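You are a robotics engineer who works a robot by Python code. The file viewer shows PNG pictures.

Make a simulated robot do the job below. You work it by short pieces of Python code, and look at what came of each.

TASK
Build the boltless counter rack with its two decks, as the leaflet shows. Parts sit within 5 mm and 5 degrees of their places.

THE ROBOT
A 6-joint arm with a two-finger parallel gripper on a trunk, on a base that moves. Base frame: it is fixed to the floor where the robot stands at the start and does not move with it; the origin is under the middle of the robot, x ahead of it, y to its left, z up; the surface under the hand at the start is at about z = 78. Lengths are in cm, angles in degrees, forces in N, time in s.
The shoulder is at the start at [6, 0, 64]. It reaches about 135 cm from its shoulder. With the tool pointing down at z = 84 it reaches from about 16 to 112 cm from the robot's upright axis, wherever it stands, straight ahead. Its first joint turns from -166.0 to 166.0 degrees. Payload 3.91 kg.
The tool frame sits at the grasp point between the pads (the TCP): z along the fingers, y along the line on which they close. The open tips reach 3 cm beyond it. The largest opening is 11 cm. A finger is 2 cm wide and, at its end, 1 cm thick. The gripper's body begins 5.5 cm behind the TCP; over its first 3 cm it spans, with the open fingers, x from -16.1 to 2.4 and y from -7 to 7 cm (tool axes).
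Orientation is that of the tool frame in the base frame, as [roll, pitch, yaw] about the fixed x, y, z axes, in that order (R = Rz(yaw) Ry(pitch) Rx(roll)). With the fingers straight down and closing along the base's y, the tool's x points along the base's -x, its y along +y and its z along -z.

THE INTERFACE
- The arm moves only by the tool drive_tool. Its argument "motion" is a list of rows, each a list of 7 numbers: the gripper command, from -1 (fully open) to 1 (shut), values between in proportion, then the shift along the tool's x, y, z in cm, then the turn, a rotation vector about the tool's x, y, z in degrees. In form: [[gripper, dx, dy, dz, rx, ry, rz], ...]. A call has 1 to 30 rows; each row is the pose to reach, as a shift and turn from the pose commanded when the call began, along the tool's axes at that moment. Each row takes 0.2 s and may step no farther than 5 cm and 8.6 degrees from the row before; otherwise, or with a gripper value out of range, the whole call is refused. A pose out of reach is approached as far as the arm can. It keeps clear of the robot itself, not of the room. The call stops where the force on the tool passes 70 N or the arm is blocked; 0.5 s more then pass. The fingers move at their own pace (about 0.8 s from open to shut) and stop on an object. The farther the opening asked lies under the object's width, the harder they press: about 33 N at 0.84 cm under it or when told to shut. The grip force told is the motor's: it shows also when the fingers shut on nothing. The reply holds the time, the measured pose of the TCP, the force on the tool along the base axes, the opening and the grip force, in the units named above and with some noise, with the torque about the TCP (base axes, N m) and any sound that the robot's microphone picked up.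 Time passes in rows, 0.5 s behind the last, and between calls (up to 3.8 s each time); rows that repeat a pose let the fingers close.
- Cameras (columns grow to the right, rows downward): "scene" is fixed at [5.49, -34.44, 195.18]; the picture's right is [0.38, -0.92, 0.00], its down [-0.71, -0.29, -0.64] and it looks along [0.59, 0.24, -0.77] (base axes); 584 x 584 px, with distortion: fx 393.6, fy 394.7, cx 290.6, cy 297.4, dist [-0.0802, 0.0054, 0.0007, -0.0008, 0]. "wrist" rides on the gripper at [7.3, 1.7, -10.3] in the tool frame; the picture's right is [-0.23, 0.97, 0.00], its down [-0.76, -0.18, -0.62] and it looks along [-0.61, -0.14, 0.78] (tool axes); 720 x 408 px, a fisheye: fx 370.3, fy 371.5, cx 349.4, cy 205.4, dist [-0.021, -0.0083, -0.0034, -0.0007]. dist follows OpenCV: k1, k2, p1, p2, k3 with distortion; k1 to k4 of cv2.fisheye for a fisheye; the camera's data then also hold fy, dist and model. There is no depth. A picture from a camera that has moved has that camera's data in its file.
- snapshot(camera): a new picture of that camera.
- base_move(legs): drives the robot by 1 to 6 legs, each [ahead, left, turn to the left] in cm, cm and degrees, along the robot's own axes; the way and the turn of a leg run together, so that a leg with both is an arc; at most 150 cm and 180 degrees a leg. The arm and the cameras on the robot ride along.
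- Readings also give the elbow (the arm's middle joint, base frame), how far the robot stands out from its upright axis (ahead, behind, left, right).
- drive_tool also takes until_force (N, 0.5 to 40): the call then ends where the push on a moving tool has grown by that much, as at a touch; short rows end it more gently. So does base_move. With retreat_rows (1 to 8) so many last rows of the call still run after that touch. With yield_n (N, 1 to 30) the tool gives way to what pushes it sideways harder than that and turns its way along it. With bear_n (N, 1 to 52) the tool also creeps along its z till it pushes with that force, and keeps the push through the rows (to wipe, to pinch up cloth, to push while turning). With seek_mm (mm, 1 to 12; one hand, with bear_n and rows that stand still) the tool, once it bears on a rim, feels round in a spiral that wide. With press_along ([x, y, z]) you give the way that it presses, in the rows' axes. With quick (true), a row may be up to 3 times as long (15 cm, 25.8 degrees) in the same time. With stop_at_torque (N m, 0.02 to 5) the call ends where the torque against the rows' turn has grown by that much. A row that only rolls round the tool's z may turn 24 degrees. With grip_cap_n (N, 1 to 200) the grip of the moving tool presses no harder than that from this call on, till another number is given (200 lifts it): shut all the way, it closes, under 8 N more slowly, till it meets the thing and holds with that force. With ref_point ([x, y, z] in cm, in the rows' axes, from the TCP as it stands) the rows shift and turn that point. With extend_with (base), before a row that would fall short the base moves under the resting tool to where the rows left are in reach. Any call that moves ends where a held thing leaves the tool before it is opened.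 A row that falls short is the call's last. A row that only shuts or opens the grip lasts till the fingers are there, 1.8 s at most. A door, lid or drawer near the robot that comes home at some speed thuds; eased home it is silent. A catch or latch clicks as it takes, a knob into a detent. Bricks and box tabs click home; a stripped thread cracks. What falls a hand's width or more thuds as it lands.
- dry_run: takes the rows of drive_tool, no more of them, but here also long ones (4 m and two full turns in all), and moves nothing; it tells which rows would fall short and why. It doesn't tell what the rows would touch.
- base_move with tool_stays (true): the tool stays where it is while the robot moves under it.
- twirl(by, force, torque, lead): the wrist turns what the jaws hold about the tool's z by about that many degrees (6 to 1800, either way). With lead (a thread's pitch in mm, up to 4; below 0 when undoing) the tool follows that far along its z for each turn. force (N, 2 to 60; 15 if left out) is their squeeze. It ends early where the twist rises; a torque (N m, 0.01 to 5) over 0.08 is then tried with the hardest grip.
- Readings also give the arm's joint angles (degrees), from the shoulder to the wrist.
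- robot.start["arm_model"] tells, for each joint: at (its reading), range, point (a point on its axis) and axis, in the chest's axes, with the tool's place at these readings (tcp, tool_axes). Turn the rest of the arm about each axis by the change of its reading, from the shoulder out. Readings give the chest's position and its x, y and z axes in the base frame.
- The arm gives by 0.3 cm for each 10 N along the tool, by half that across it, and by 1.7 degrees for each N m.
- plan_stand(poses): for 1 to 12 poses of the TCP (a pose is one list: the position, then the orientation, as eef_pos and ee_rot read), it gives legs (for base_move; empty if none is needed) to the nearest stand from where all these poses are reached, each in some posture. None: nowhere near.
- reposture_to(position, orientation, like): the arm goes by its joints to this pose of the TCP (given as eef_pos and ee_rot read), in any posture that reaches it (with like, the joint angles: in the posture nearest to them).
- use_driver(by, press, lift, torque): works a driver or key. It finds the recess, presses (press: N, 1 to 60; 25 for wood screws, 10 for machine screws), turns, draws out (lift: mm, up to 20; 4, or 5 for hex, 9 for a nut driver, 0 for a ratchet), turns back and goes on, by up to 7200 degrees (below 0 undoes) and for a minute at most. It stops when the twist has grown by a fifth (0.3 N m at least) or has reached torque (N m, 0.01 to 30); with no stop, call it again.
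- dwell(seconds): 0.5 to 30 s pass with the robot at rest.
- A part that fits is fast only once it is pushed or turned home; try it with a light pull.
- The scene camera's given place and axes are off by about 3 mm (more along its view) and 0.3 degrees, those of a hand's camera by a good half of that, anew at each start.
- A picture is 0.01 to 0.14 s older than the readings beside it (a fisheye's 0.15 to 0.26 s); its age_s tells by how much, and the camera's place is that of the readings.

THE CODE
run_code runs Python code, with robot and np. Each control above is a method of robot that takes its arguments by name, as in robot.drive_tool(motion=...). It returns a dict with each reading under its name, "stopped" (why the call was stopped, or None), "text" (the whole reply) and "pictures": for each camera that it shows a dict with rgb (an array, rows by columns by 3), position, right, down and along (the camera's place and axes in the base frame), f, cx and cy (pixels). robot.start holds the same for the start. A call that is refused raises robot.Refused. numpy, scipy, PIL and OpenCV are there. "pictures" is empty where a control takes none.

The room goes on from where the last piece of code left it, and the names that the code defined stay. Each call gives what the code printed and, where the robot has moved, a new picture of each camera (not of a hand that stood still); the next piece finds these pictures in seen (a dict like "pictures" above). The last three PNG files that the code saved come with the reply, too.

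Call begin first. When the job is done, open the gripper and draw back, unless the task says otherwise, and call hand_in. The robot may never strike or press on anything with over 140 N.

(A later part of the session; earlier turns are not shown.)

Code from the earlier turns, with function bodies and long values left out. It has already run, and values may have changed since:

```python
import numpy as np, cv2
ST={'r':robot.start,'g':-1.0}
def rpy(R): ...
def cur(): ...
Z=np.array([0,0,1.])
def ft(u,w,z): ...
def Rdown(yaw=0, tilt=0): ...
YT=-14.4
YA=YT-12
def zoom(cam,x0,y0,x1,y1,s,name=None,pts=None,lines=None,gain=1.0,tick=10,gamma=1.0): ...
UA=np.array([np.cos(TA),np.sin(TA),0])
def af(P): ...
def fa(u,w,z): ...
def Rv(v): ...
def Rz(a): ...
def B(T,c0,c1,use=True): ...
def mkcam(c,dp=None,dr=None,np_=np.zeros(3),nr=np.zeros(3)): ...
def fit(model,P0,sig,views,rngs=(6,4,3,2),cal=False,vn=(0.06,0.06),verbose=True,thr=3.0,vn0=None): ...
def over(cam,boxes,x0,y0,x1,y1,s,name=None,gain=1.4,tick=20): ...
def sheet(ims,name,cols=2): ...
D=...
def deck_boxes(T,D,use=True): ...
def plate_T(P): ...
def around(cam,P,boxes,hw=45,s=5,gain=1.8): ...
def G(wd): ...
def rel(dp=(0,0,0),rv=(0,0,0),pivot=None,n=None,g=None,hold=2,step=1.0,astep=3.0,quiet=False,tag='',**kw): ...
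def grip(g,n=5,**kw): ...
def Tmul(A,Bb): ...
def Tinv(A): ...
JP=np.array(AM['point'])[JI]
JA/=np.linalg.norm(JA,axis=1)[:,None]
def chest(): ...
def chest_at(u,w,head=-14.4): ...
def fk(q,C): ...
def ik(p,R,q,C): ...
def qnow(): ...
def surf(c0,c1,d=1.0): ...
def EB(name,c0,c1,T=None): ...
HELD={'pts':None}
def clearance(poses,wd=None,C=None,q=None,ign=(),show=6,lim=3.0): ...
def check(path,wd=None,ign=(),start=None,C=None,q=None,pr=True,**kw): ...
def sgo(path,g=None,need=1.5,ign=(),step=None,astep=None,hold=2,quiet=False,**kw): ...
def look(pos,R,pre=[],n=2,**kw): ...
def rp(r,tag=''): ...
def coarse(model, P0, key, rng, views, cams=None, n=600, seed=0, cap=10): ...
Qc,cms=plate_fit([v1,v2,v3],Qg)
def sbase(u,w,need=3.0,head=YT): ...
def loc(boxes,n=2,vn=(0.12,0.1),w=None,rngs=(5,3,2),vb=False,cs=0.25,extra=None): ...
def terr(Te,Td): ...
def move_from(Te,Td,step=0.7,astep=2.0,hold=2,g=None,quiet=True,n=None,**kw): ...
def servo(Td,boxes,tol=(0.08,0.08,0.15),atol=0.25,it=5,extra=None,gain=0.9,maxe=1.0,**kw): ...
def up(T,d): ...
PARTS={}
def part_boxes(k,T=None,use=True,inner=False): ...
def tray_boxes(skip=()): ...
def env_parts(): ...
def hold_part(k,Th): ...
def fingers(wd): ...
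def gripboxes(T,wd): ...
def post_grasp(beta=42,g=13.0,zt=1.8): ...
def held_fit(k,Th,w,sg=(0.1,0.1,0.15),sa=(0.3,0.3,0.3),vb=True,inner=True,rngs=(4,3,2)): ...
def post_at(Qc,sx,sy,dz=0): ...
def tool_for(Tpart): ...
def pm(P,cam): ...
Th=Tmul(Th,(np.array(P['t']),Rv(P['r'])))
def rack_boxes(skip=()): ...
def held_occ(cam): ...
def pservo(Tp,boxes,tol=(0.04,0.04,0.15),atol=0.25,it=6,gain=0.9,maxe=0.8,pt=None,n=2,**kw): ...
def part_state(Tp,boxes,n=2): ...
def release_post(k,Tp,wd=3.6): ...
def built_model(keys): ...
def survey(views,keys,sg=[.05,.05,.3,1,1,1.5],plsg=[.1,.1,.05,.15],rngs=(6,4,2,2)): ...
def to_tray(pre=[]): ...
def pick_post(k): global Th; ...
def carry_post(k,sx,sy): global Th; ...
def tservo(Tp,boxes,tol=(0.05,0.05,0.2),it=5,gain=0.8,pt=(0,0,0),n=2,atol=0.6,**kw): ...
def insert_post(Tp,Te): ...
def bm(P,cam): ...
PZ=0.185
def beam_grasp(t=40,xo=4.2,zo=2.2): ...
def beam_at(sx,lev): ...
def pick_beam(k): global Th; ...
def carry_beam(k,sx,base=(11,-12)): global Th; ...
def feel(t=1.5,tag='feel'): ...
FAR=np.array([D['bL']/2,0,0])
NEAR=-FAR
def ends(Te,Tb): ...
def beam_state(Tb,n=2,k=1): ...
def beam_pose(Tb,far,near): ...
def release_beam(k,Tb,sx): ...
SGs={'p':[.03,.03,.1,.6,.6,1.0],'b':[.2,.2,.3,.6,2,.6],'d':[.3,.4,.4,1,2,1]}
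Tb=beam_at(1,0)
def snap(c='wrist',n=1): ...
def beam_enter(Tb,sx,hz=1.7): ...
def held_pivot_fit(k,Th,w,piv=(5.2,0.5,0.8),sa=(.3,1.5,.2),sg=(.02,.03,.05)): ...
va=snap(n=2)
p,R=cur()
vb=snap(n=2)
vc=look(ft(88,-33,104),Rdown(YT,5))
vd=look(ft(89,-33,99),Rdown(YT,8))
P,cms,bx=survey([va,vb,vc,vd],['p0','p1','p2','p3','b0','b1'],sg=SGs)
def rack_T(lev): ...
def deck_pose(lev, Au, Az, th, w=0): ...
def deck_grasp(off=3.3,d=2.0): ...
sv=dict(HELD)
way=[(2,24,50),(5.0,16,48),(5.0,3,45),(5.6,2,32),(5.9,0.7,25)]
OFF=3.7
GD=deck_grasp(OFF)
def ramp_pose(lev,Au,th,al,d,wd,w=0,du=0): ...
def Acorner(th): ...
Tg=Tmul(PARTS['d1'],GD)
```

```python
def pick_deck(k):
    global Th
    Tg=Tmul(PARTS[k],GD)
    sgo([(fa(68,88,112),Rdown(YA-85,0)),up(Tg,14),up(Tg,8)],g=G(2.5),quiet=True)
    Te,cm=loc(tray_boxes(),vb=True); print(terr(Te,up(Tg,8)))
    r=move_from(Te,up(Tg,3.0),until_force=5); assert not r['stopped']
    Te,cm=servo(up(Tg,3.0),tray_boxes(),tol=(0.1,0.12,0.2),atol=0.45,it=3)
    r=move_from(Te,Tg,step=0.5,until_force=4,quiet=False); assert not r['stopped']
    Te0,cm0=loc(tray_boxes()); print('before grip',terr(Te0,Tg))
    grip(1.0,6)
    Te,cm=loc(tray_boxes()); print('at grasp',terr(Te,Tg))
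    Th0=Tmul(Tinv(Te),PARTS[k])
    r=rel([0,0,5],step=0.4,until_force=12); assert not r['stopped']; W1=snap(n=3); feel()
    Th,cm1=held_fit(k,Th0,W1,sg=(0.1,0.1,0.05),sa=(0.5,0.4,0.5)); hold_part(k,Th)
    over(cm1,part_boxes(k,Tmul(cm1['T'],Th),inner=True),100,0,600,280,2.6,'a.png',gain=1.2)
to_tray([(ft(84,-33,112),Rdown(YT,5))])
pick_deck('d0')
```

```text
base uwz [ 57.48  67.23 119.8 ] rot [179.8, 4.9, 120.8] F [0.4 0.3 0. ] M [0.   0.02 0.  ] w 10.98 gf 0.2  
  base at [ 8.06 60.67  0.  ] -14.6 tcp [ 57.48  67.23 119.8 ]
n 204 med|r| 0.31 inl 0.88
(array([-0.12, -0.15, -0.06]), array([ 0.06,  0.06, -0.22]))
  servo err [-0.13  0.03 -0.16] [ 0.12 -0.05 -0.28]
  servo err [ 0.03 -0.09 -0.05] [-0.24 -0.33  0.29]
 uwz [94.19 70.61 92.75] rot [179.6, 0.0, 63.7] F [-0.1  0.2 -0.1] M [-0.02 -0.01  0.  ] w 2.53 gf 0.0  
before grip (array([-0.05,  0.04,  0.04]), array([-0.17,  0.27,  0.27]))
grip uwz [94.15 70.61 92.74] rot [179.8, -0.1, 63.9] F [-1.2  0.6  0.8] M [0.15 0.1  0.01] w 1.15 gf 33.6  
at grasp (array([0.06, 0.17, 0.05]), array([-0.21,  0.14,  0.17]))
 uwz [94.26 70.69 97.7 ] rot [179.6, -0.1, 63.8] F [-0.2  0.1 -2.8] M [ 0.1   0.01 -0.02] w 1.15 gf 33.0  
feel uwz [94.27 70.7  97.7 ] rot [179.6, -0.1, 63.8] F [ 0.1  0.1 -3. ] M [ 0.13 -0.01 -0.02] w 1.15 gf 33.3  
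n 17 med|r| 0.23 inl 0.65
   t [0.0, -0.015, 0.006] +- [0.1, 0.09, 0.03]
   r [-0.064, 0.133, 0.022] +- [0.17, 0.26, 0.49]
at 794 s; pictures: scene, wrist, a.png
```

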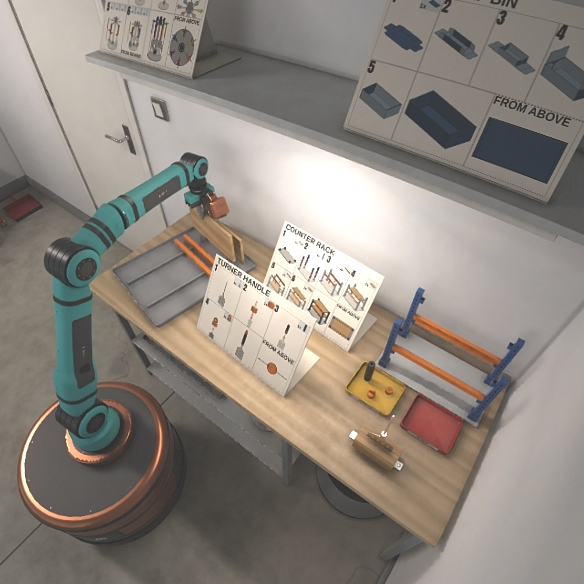

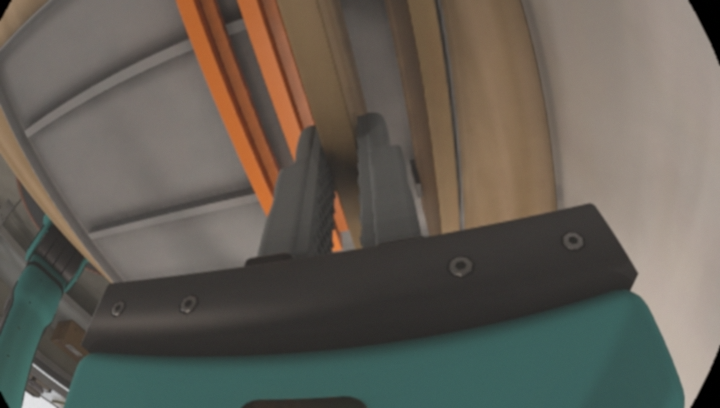

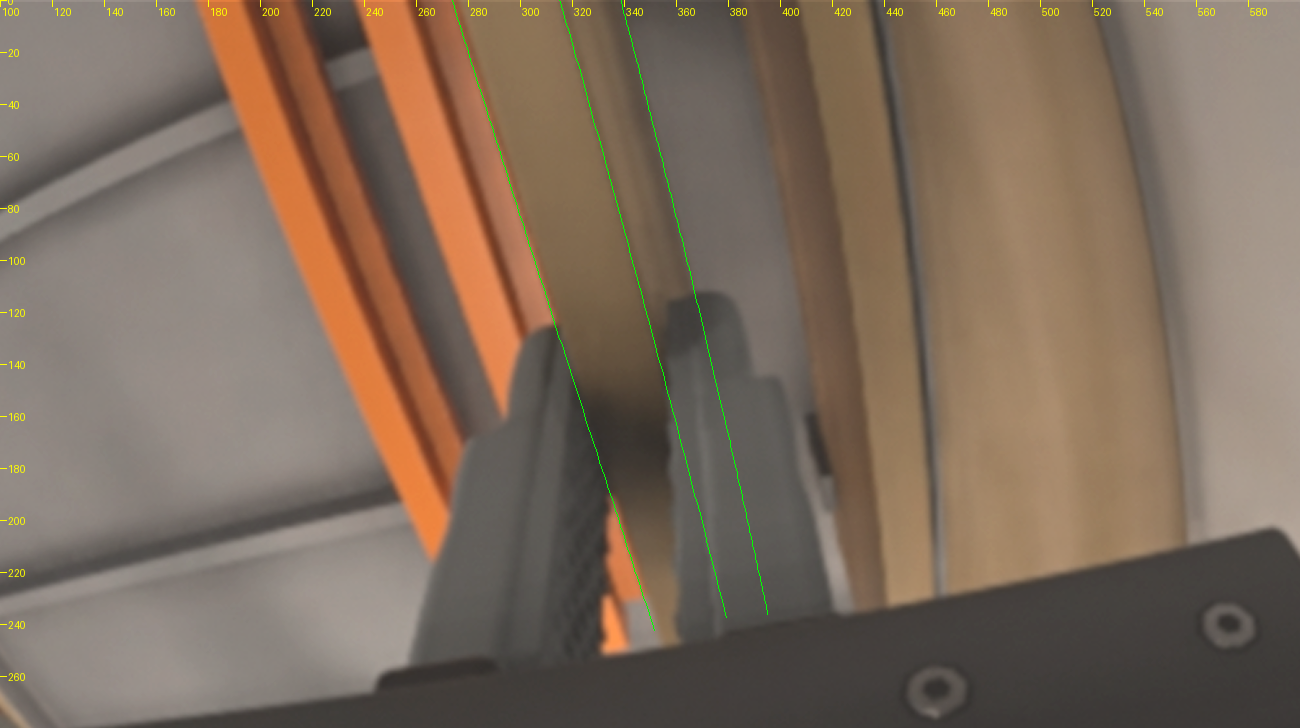

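```python
def carry_deck(k,base=(9.5,13)):
    p,R=cur(); Rt=tool_for(deck_pose(0,5,3,45))[1]
    sgo([(p+[0,0,12],None)],need=0.5,quiet=True,step=1.5)
    sgo([(ft(84,66,117),R),(ft(74,45,123),Rt)],step=2,astep=3)
    sbase(*base)
carry_deck('d0')
way=[(-6,27,45),(2,24,48),(4.8,18,48)]
path=[(ft(76,-20,124),cur()[1])]+[tool_for(deck_pose(0,*a)) for a in way]
check(path); sgo(path,step=2,astep=3)
Te,cm=loc(rack_boxes(),extra=held_occ,vb=True); print(terr(Te,path[-1]),terr(cur(),Te))
s_=snap('scene',n=4)
bx=rack_boxes()+part_boxes('d0',Tmul(Te,Th))
over(cm,bx,60,0,660,290,2.3,'a.png'); over(s_,bx,370,260,540,430,7,'b.png',gain=1.1)
```

```text
uwz [ 74.07  45.   123.1 ] rot [135.1, -0.3, 75.0] F [ 0.2 -0.8 -2.6] M [0.11 0.13 0.01] w 1.15 gf 33.0  
base uwz [ 75.1   -2.46 123.08] rot [135.3, -0.5, 74.5] F [-0.5 -0.5 -2.9] M [0.11 0.13 0.01] w 1.15 gf 32.8  
  base at [ 9.54 14.39  0.  ] -15.1 tcp [ 75.1   -2.46 123.08]
  chk n 24 {'min': 5.2, 'near': [], 'marg': 41.2, 'err': 0.0, 'jump': 3.0, 'q': array([35.03, 17.54, 60.87, 24.85, 67.34, 52.53]), 'j5min': 59}
 uwz [ 90.24 -29.68 119.39] rot [137.8, -0.4, 75.0] F [-0.  -0.3 -3.3] M [0.14 0.17 0.03] w 1.15 gf 33.3  
n 444 med|r| 0.28 inl 0.84
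(array([-0.03,  0.01, -0.26]), array([-0.11,  0.1 , -0.15])) (array([0.03, 0.02, 0.35]), array([0.07, 0.07, 0.3 ]))
at 811 s; pictures: scene, wrist, a.png, b.png
```

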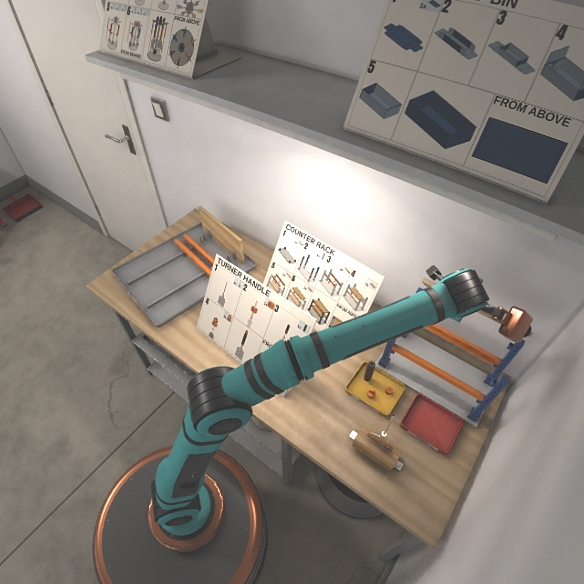

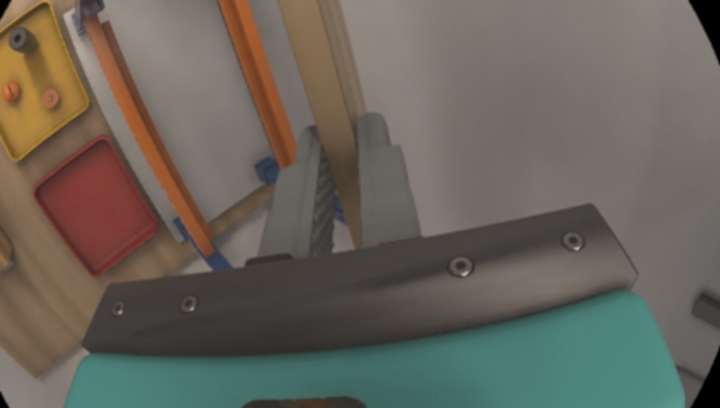

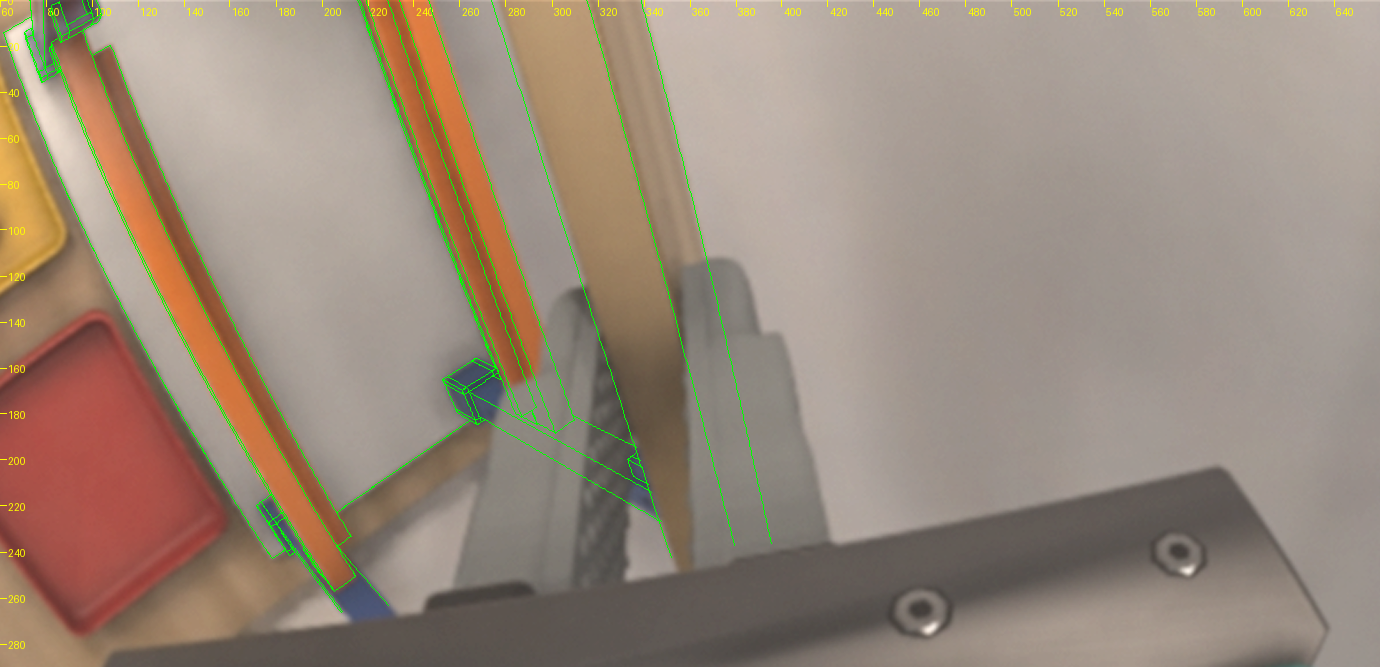

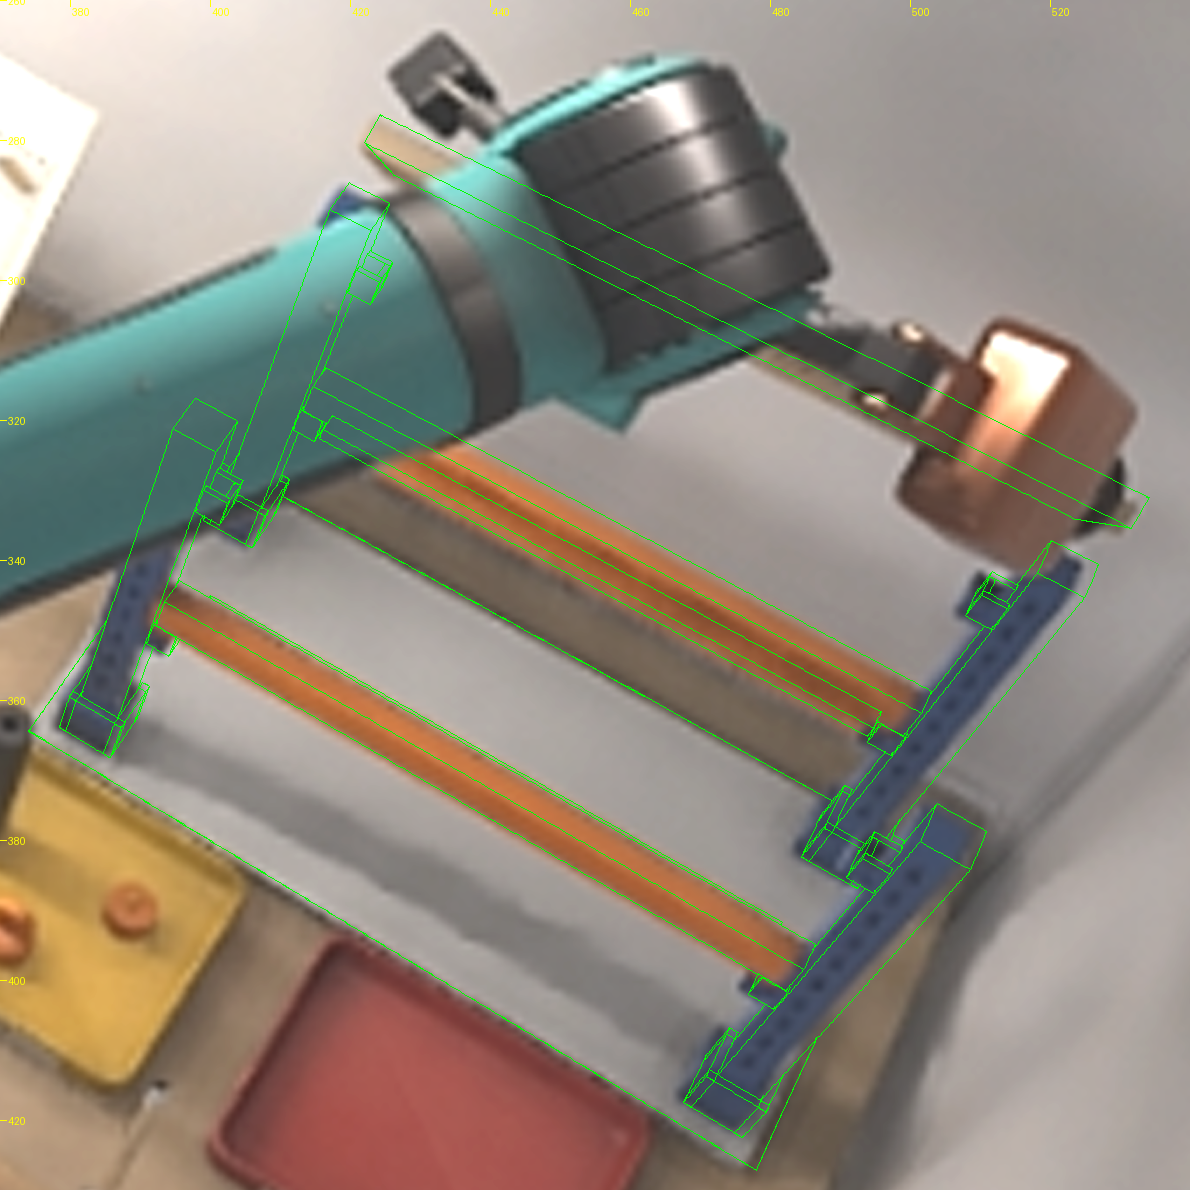

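```python
def deck_state(lev,n=2,Te=None,cm=None):
    if Te is None: Te,cm=loc(rack_boxes(),extra=held_occ,n=n)
    Tq=Tmul(Tinv(rack_T(lev)),Tmul(Te,HELD['T']))
    AL=Tq[0]+Tq[1]@[14.7,-6.7,-0.6]; AR=Tq[0]+Tq[1]@[-14.7,-6.7,-0.6]; th=np.degrees(np.arcsin(Tq[1][2,1]))
    print('  A left',AL,'A right',AR,'theta',round(th,1)); return Te,cm,AL,AR,th
Te,cm,AL,AR,th=deck_state(0)
r=move_from(Te,tool_for(deck_pose(0,4.9,9,46)),step=0.5,until_force=3,quiet=False); assert not r['stopped']
Te,cm,AL,AR,th=deck_state(0)
r=move_from(Te,tool_for(deck_pose(0,5.0,3,44)),step=0.5,until_force=3,quiet=False); assert not r['stopped']
Te,cm,AL,AR,th=deck_state(0)
r=move_from(Te,tool_for(deck_pose(0,5.5,1.8,32)),step=0.4,astep=1.2,until_force=3,quiet=False); assert not r['stopped']
Te,cm,AL,AR,th=deck_state(0)
s_=snap('scene',n=4)
bx=rack_boxes()+part_boxes('d0',Tmul(Te,Th))
over(cm,bx,60,0,660,290,2.3,'a.png'); sheet([over(s_,bx,370,290,530,430,4.5,gain=1.1),zoom(s_,370,290,530,430,4.5,gain=1.1,tick=20)],'b.png')
```

```text
A left [ 4.83 14.77 18.34] A right [  4.91 -14.63  18.28] theta 47.9
 uwz [ 90.08 -29.46 109.88] rot [136.0, 0.0, 75.1] F [-0.5 -0.3 -3.2] M [0.11 0.17 0.01] w 1.15 gf 32.9  
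  A left [ 4.96 14.73  8.62] A right [  5.1  -14.68   8.79] theta 46.1
 uwz [ 89.59 -29.48 103.79] rot [134.0, -0.6, 74.8] F [ 0.3  0.7 -3.2] M [ 0.11  0.19 -0.01] w 1.15 gf 32.4  
  A left [ 4.9  14.66  3.  ] A right [  4.81 -14.74   2.8 ] theta 44.2
 uwz [ 88.18 -29.49 100.3 ] rot [121.9, -0.2, 75.0] F [ 0.2 -0.2 -2.9] M [0.13 0.18 0.  ] w 1.15 gf 33.2  
  A left [ 5.58 14.63  1.88] A right [  5.56 -14.77   1.95] theta 32.0
at 823 s; pictures: scene, wrist, a.png, b.png
```

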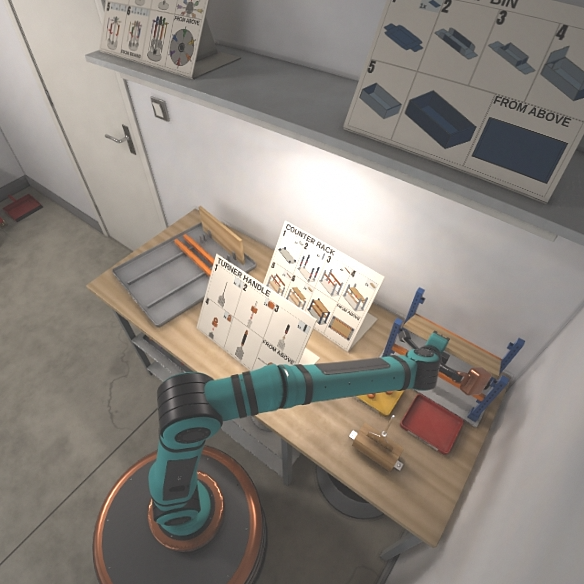

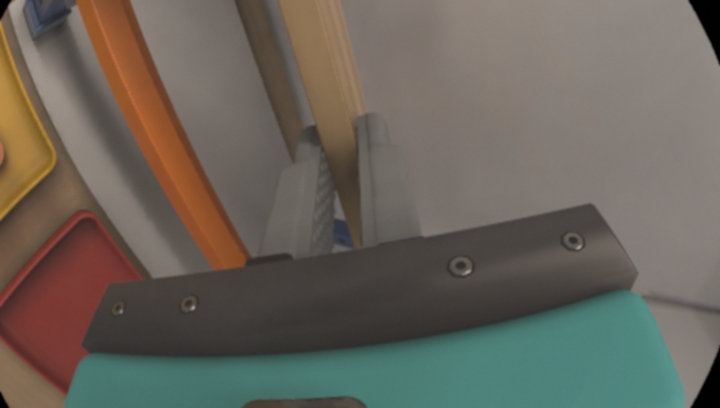

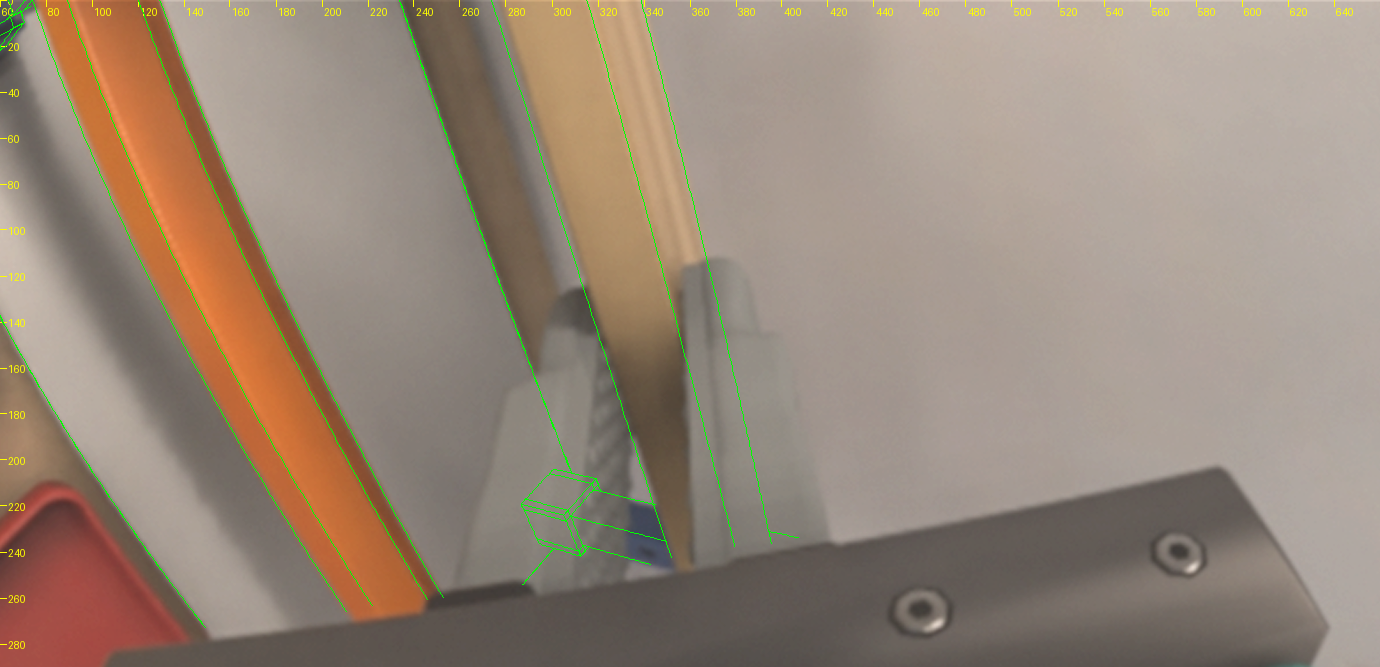

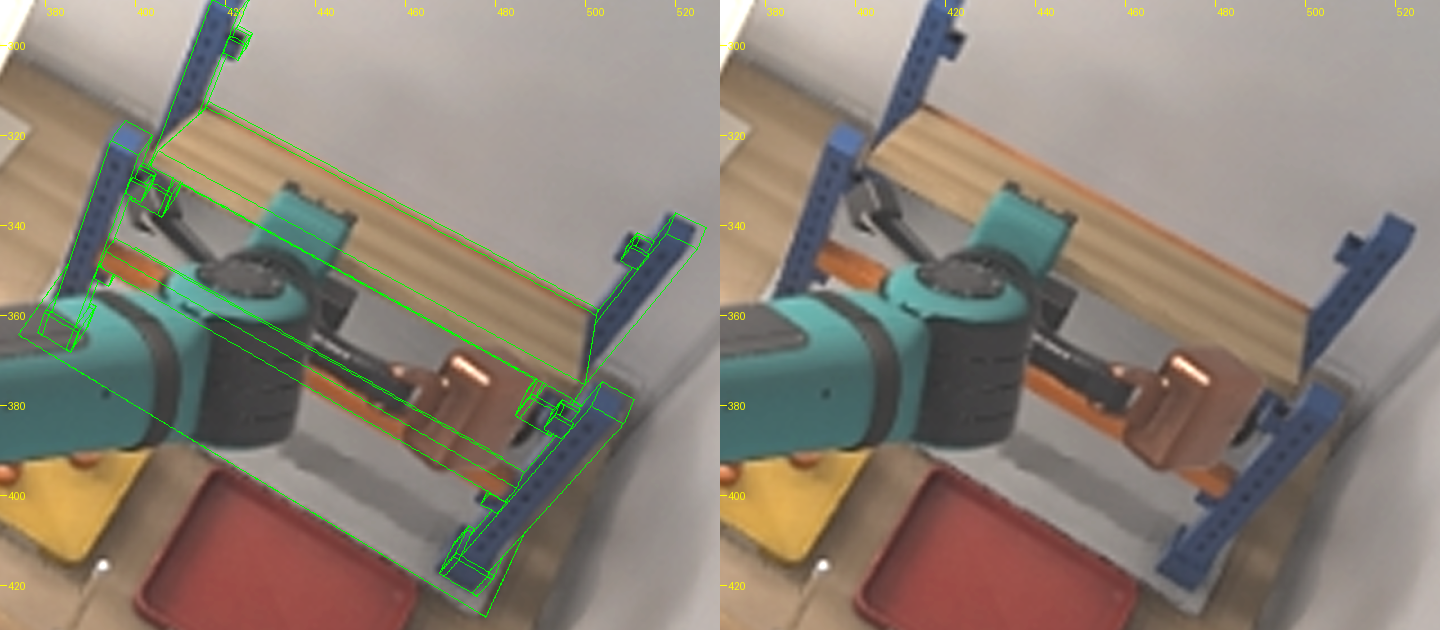

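```python
def robot_occ():
    p,R=cur(); T=(p,R); _,Ts=fk(qnow(),chest()); pt=lambda i,P: Ts[i][0]+Ts[i][1]@P
    wc=pt(4,JP[4]); f0=pt(3,JP[3]); x=(wc-f0)/np.linalg.norm(wc-f0); y=Ts[4][1]@JA[4]; y=y-x*(x@y); y/=np.linalg.norm(y); h=ST['r']['gripper_width']/2
    return [B(T,(-2.7,-6.1,-11),(2.7,6.1,-5.2),False),B(T,(-5,-4,-17),(4,4,-6),False),B(T,(-16.4,-4.3,-14.5),(-3,4.3,-5.3),False),B(T,(3,-0.6,-14.5),(10.2,4,-9),False),B(T,(-1.3,-h-1.8,-5.5),(1.3,h+1.8,3.2),False),B((wc,np.stack([x,y,np.cross(x,y)],1)),(-56,-5.6,-5),(4.3,5.6,5),False)]
SC={'np':np.zeros(3),'nr':np.zeros(3)}
def scene_cal(s_):
    d=mkcam(s_,np_=SC['np'],nr=SC['nr']); return d
def scene_deck(Td,s_=None,sg=(.3,.2,.05,.3,.3,.8),vb=True,piv=None,upd=False):
    s_=snap('scene',n=4) if s_ is None else s_; s2=scene_cal(s_); occ=robot_occ(); rb=rack_boxes(skip=['d0','d1'] if False else ())
    def TT(P): v=P['d']; return Tmul(Td,(np.array(v[:3]),Rv(v[3:])))
    def m(P,cam): return rb+deck_boxes(TT(P),D)+occ
    P,cm,x=fit(m,{'d':np.zeros(6)},{'d':list(sg)},[s2],rngs=(3,2,1.5,1.5),thr=3,verbose=vb)
    if upd: SC['np']=SC['np']+x[6:9]; SC['nr']=SC['nr']+x[9:12]; print(SC)
    return TT(P),cm[0],m(P,None)
Td,cs,bx=scene_deck(Tmul(Te,Th),s_,upd=True)
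Td,cs,bx=scene_deck(Tmul(Te,Th),s_,upd=True)
over(cs,bx,370,280,535,430,8,'a.png',gain=1.1)
```

```text
n 194 med|r| 0.23 inl 0.78
   d [0.048, -0.167, 0.032, -0.162, 0.003, 0.018] +- [0.12, 0.18, 0.05, 0.29, 0.28, 0.71]
{'np': array([-0.14, -0.04,  0.22]), 'nr': array([-0.14,  0.01, -0.06])}
n 194 med|r| 0.22 inl 0.79
   d [0.05, -0.16, 0.031, -0.158, 0.002, 0.018] +- [0.12, 0.18, 0.05, 0.29, 0.28, 0.71]
{'np': array([-0.2 , -0.05,  0.35]), 'nr': array([-0.13,  0.02, -0.04])}
at 823 s; pictures: a.png
```

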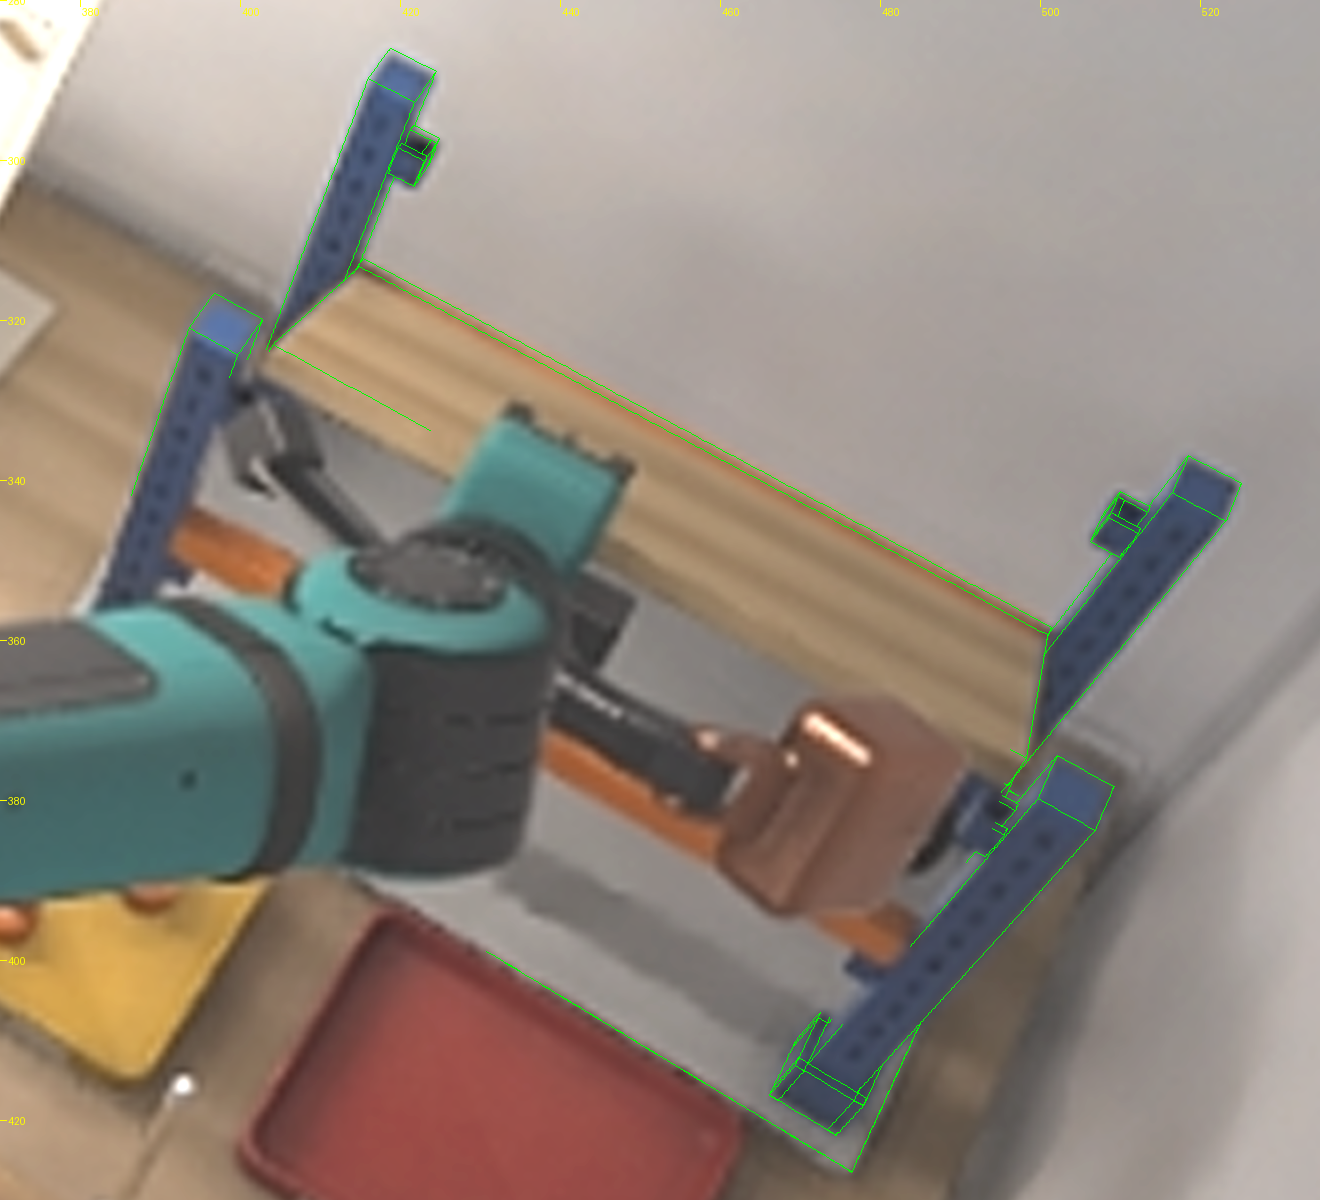

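```python
TH0=27
Tt=tool_for(deck_pose(0,5.85,0.55,TH0))
print(clearance([Tt,tool_for(deck_pose(0,Acorner(TH0),0,TH0))],ign=[('held','part')]))
r=move_from(Te,Tt,step=0.3,astep=0.8,until_force=3,quiet=False); assert not r['stopped']
Te,cm,AL,AR,th=deck_state(0)
F0,M0=feel()
r=rel([0,0,-1.0],n=14,until_force=1.8)
Te,cm,AL,AR,th=deck_state(0); feel()
RU=plate_T(Qc)[1][:,0]; RW=plate_T(Qc)[1][:,1]
r=rel(RU*1.0,n=14,until_force=3)
Te,cm,AL,AR,th=deck_state(0); feel()
Td,cs,bx=scene_deck(Tmul(Te,Th)); over(cs,bx,370,280,535,430,8,'a.png',gain=1.1)
```

```text
{'min': 2.3, 'near': [(2.3, 'forearm', 'tang', 1), (2.5, 'housing', 'part_p3_0', 1), (2.7, 'housing', 'part_p3_2', 1)], 'marg': 48.7, 'err': 0.0, 'jump': 0.6, 'q': array([37.97, 11.61, 98.3 , 71.28, 35.64,  3.28]), 'j5min': 36}
 uwz [ 87.86 -29.37  97.99] rot [116.6, -0.4, 74.9] F [-0.1  0.1 -2.9] M [0.11 0.2  0.05] w 1.15 gf 33.4  
  A left [ 5.81 15.06  0.53] A right [  5.77 -14.34   0.51] theta 26.8
feel uwz [ 87.85 -29.38  98.  ] rot [116.6, -0.4, 74.8] F [ 0.1  0.1 -2.7] M [0.09 0.23 0.01] w 1.15 gf 33.1  
 uwz [ 87.8  -29.34  97.38] rot [116.4, 0.0, 74.9] F [-0.4 -0.2 -2.2] M [-0.11  0.08 -0.02] w 1.15 gf 33.4 stopped in row 12: FORCE 
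  A left [ 5.93 14.72 -0.03] A right [  5.89 -14.68   0.11] theta 26.5
feel uwz [ 87.8  -29.34  97.39] rot [116.4, -0.1, 74.9] F [-0.4  0.2 -1.6] M [-0.1   0.08 -0.02] w 1.15 gf 33.3  
 uwz [ 88.51 -29.46  97.46] rot [116.3, -0.1, 75.0] F [-0.9 -0.   0.3] M [ 0.06 -0.03  0.02] w 1.15 gf 33.4 stopped in row 13: FORCE 
  A left [ 6.55 14.58 -0.04] A right [  6.55 -14.82   0.11] theta 26.3
feel uwz [ 88.46 -29.38  97.37] rot [116.2, -0.2, 74.9] F [-1.2 -0.4 -0. ] M [-0.54 -0.19 -0.03] w 1.15 gf 32.5  
n 212 med|r| 0.33 inl 0.91
   d [0.114, 0.051, -0.005, -0.031, 0.002, 0.054] +- [0.11, 0.17, 0.05, 0.29, 0.28, 0.64]
at 838 s; pictures: scene, wrist, a.png
```

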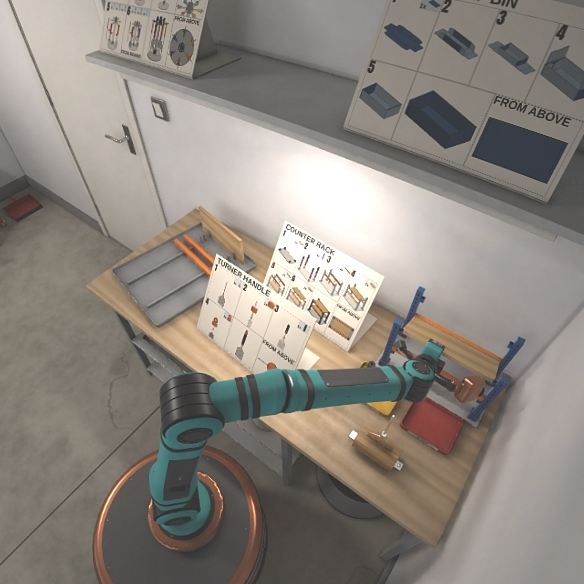

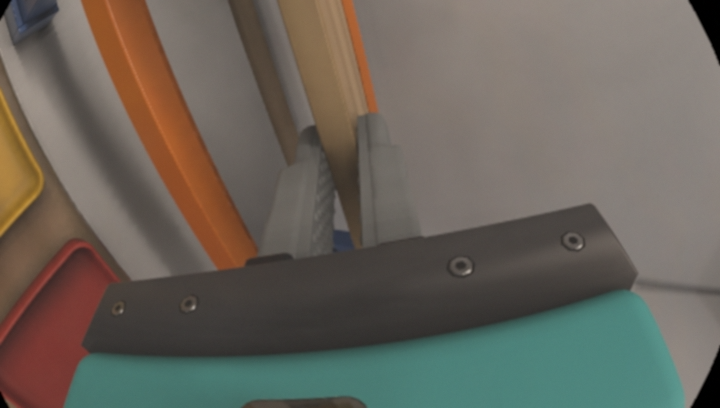

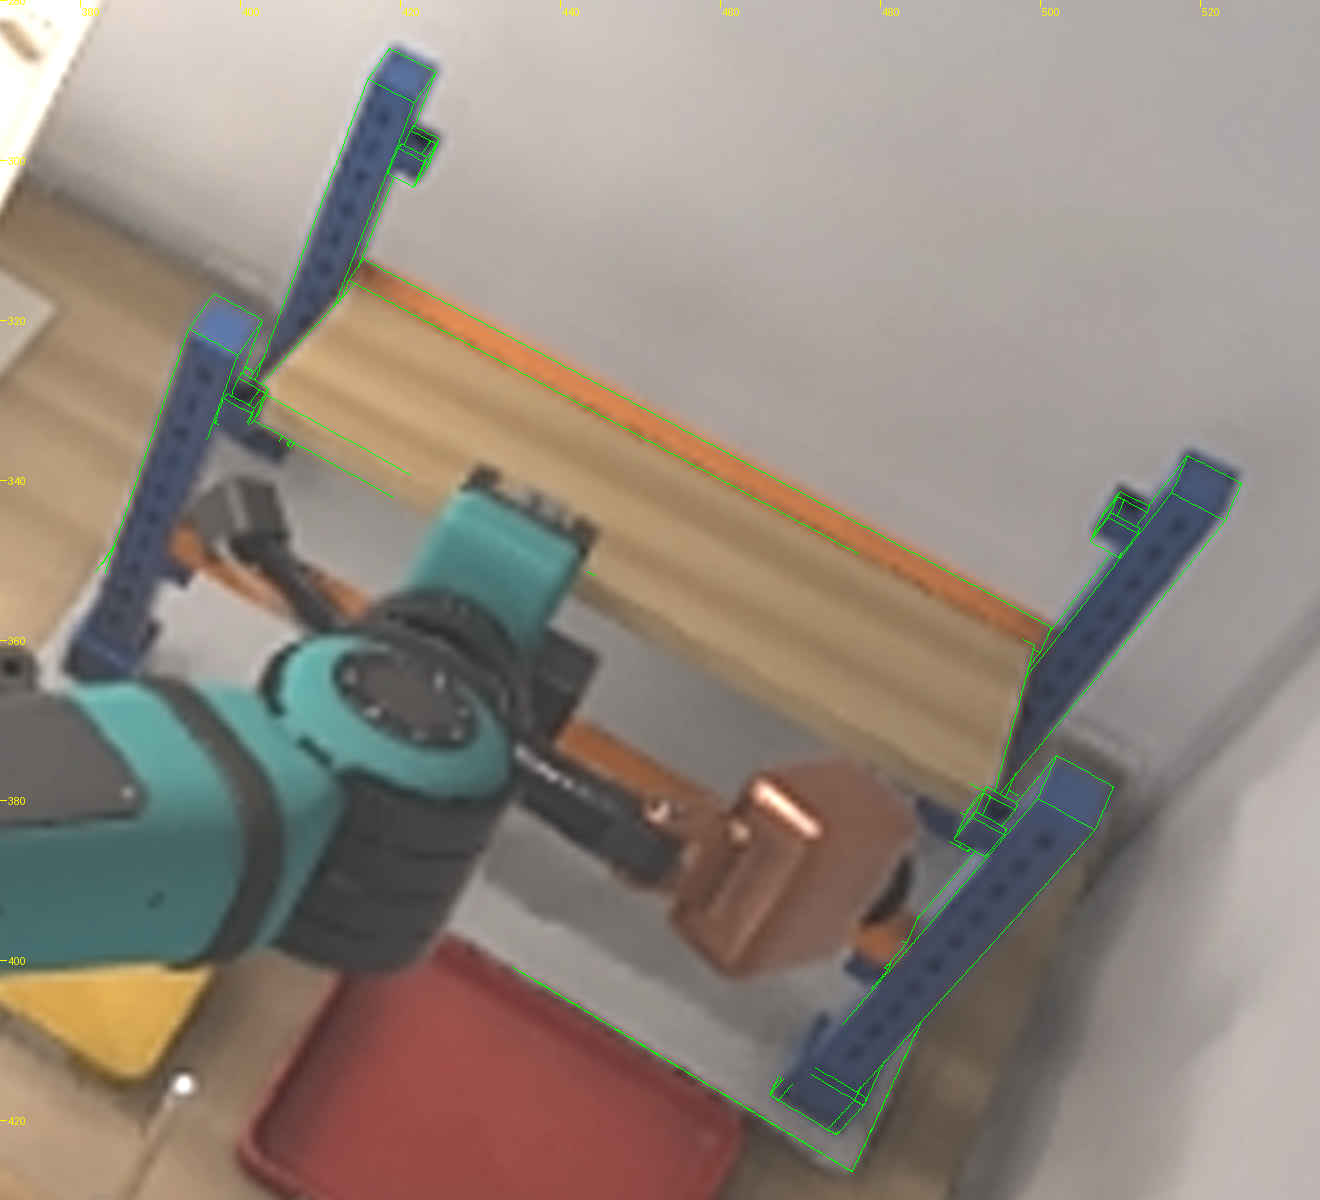

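```python
wd0=1.2; rows=[]
for i in range(1,11):
    wd=wd0+0.38*i; rows.append([G(wd),0,(wd-wd0)/2*0.92,0.004*i,0,0,0])
rows+=[rows[-1]]*3; ST['g']=rows[-1][0]
r=robot.drive_tool(motion=rows); ST['r']=r; rp(r); feel()
Td0=Tmul(Te,Th); HELD['pts']=None
def deck_free_model(lev):
    def m(P,cam):
        au,th,w,yaw=P['d']; T=deck_pose(lev,au,0,th,w); c=deck_pose(lev,au,0,th,w)[0]
        T=(T[0],Rz(yaw)@T[1]); return rack_boxes()+deck_boxes(T,D)
    m.percam=False; return m
def deck_free(lev,g,rng=(0.25,2.5,0.1,0.5),use_scene=True,name='a.png'):
    w=snap(n=2); s_=scene_cal(snap('scene',n=3)); occ=robot_occ(); m0=deck_free_model(lev)
    def m(P,cam): return m0(P,cam)+(occ if cam['model']!='fisheye' else [])
    P,sc=coarse(m,{'d':np.array(g,float)},'d',rng,[w,s_],n=250)
    P,cms,x=fit(m,P,{'d':[.2,1,.15,.5]},[w,s_],rngs=(3,2,1.5),vn=(0.1,0.1),thr=2)
    T=cms[0]['T']; au,th=P['d'][:2]; Nw=Tmul(rack_T(lev),(np.array([au-13.4*np.cos(np.radians(th)),OFF,13.4*np.sin(np.radians(th))]),np.eye(3)))[0]
    Nt=T[1].T@(Nw-T[0]); print('  N in tool: y',round(Nt[1],2),'(pad at',round(-w['wd']/2,2),') d',round(3-Nt[2],2))
    sheet([over(cms[0],m0(P,None),140,0,560,280,2.0,gain=1.2),over(cms[1],m(P,cms[1]),375,285,525,425,4,gain=1.1)],name)
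    return P['d'],T,3-Nt[2]
g,Te,dd=deck_free(0,[6.5,25.7,0,0])
```

```text
uwz [ 89.38 -29.43  98.99] rot [116.7, -0.3, 75.0] F [-1.  -0.  -0.8] M [-0.02 -0.    0.01] w 5.02 gf 0.6  
feel uwz [ 89.37 -29.43  99.  ] rot [116.7, -0.3, 75.0] F [-0.5  0.1 -1. ] M [0.02 0.01 0.03] w 5.02 gf 0.7  
n 287 med|r| 0.28 inl 0.86
   d [6.76, 25.403, -0.086, 0.577] +- [0.15, 0.51, 0.11, 0.3]
  N in tool: y -2.6 (pad at -2.51 ) d 1.86
at 844 s; pictures: scene, wrist, a.png
```

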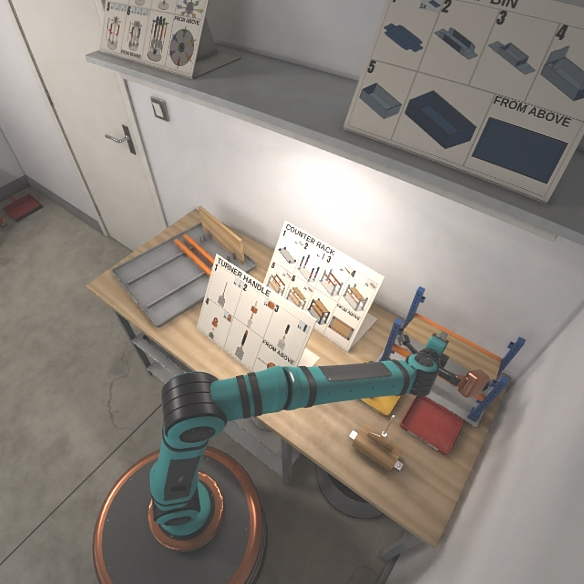

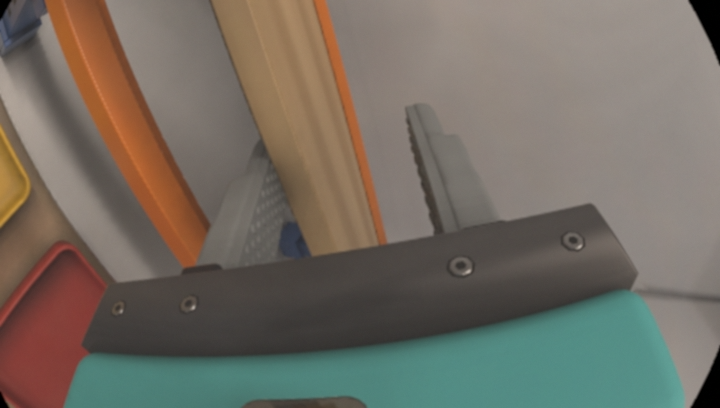

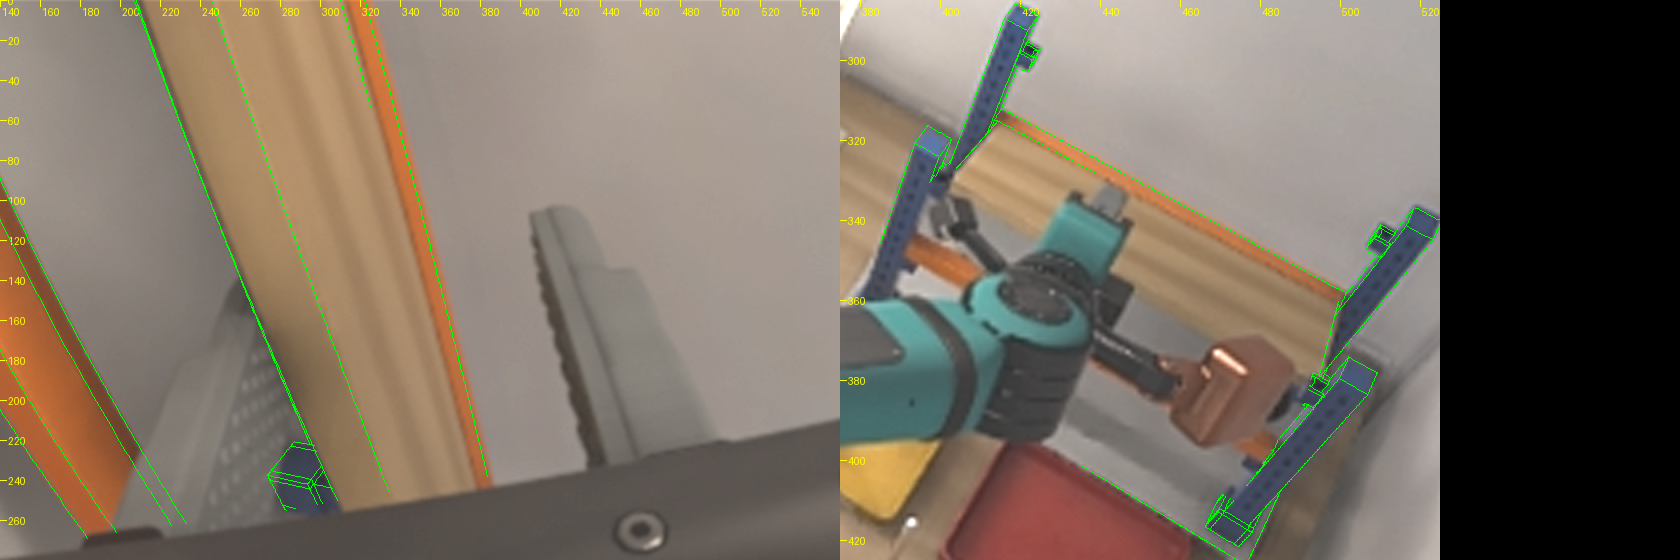

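```python
def Npt(d,wd=None):
    p,R=cur(); wd=ST['r']['gripper_width'] if wd is None else wd; return p+R@[0,-wd/2,3-d]
for i in range(2):
    r=rel(rv=RW*16.5,pivot=Npt(1.95),n=14,until_force=4); feel()
    g,Te,dd=deck_free(0,g,name='ab'[i]+'.png')
    if r['stopped']: break
```

```text
uwz [ 90.11 -29.44  98.63] rot [133.0, -0.3, 75.1] F [-1.6  0.1 -0.7] M [0.02 0.03 0.  ] w 5.02 gf 0.2  
feel uwz [ 90.1  -29.45  98.63] rot [133.0, -0.3, 75.1] F [-0.9  0.1 -0.8] M [0.03 0.01 0.04] w 5.02 gf 1.0  
n 269 med|r| 0.3 inl 0.84
   d [7.046, 23.537, -0.124, 0.204] +- [0.13, 0.65, 0.13, 0.28]
  N in tool: y -2.63 (pad at -2.51 ) d 1.63
 uwz [ 90.81 -29.4   98.36] rot [149.9, -0.2, 74.9] F [-2.5  0.7 -0.5] M [-0.01  0.04  0.02] w 5.03 gf 1.0  
feel uwz [ 90.82 -29.39  98.37] rot [149.9, -0.2, 74.9] F [-1.7  0.4 -0.8] M [-0.02  0.06  0.02] w 5.03 gf 1.3  
n 261 med|r| 0.23 inl 0.9
   d [6.978, 23.604, -0.186, 0.161] +- [0.09, 0.65, 0.15, 0.24]
  N in tool: y -2.71 (pad at -2.52 ) d 1.48
at 858 s; pictures: scene, wrist, a.png, b.png
```

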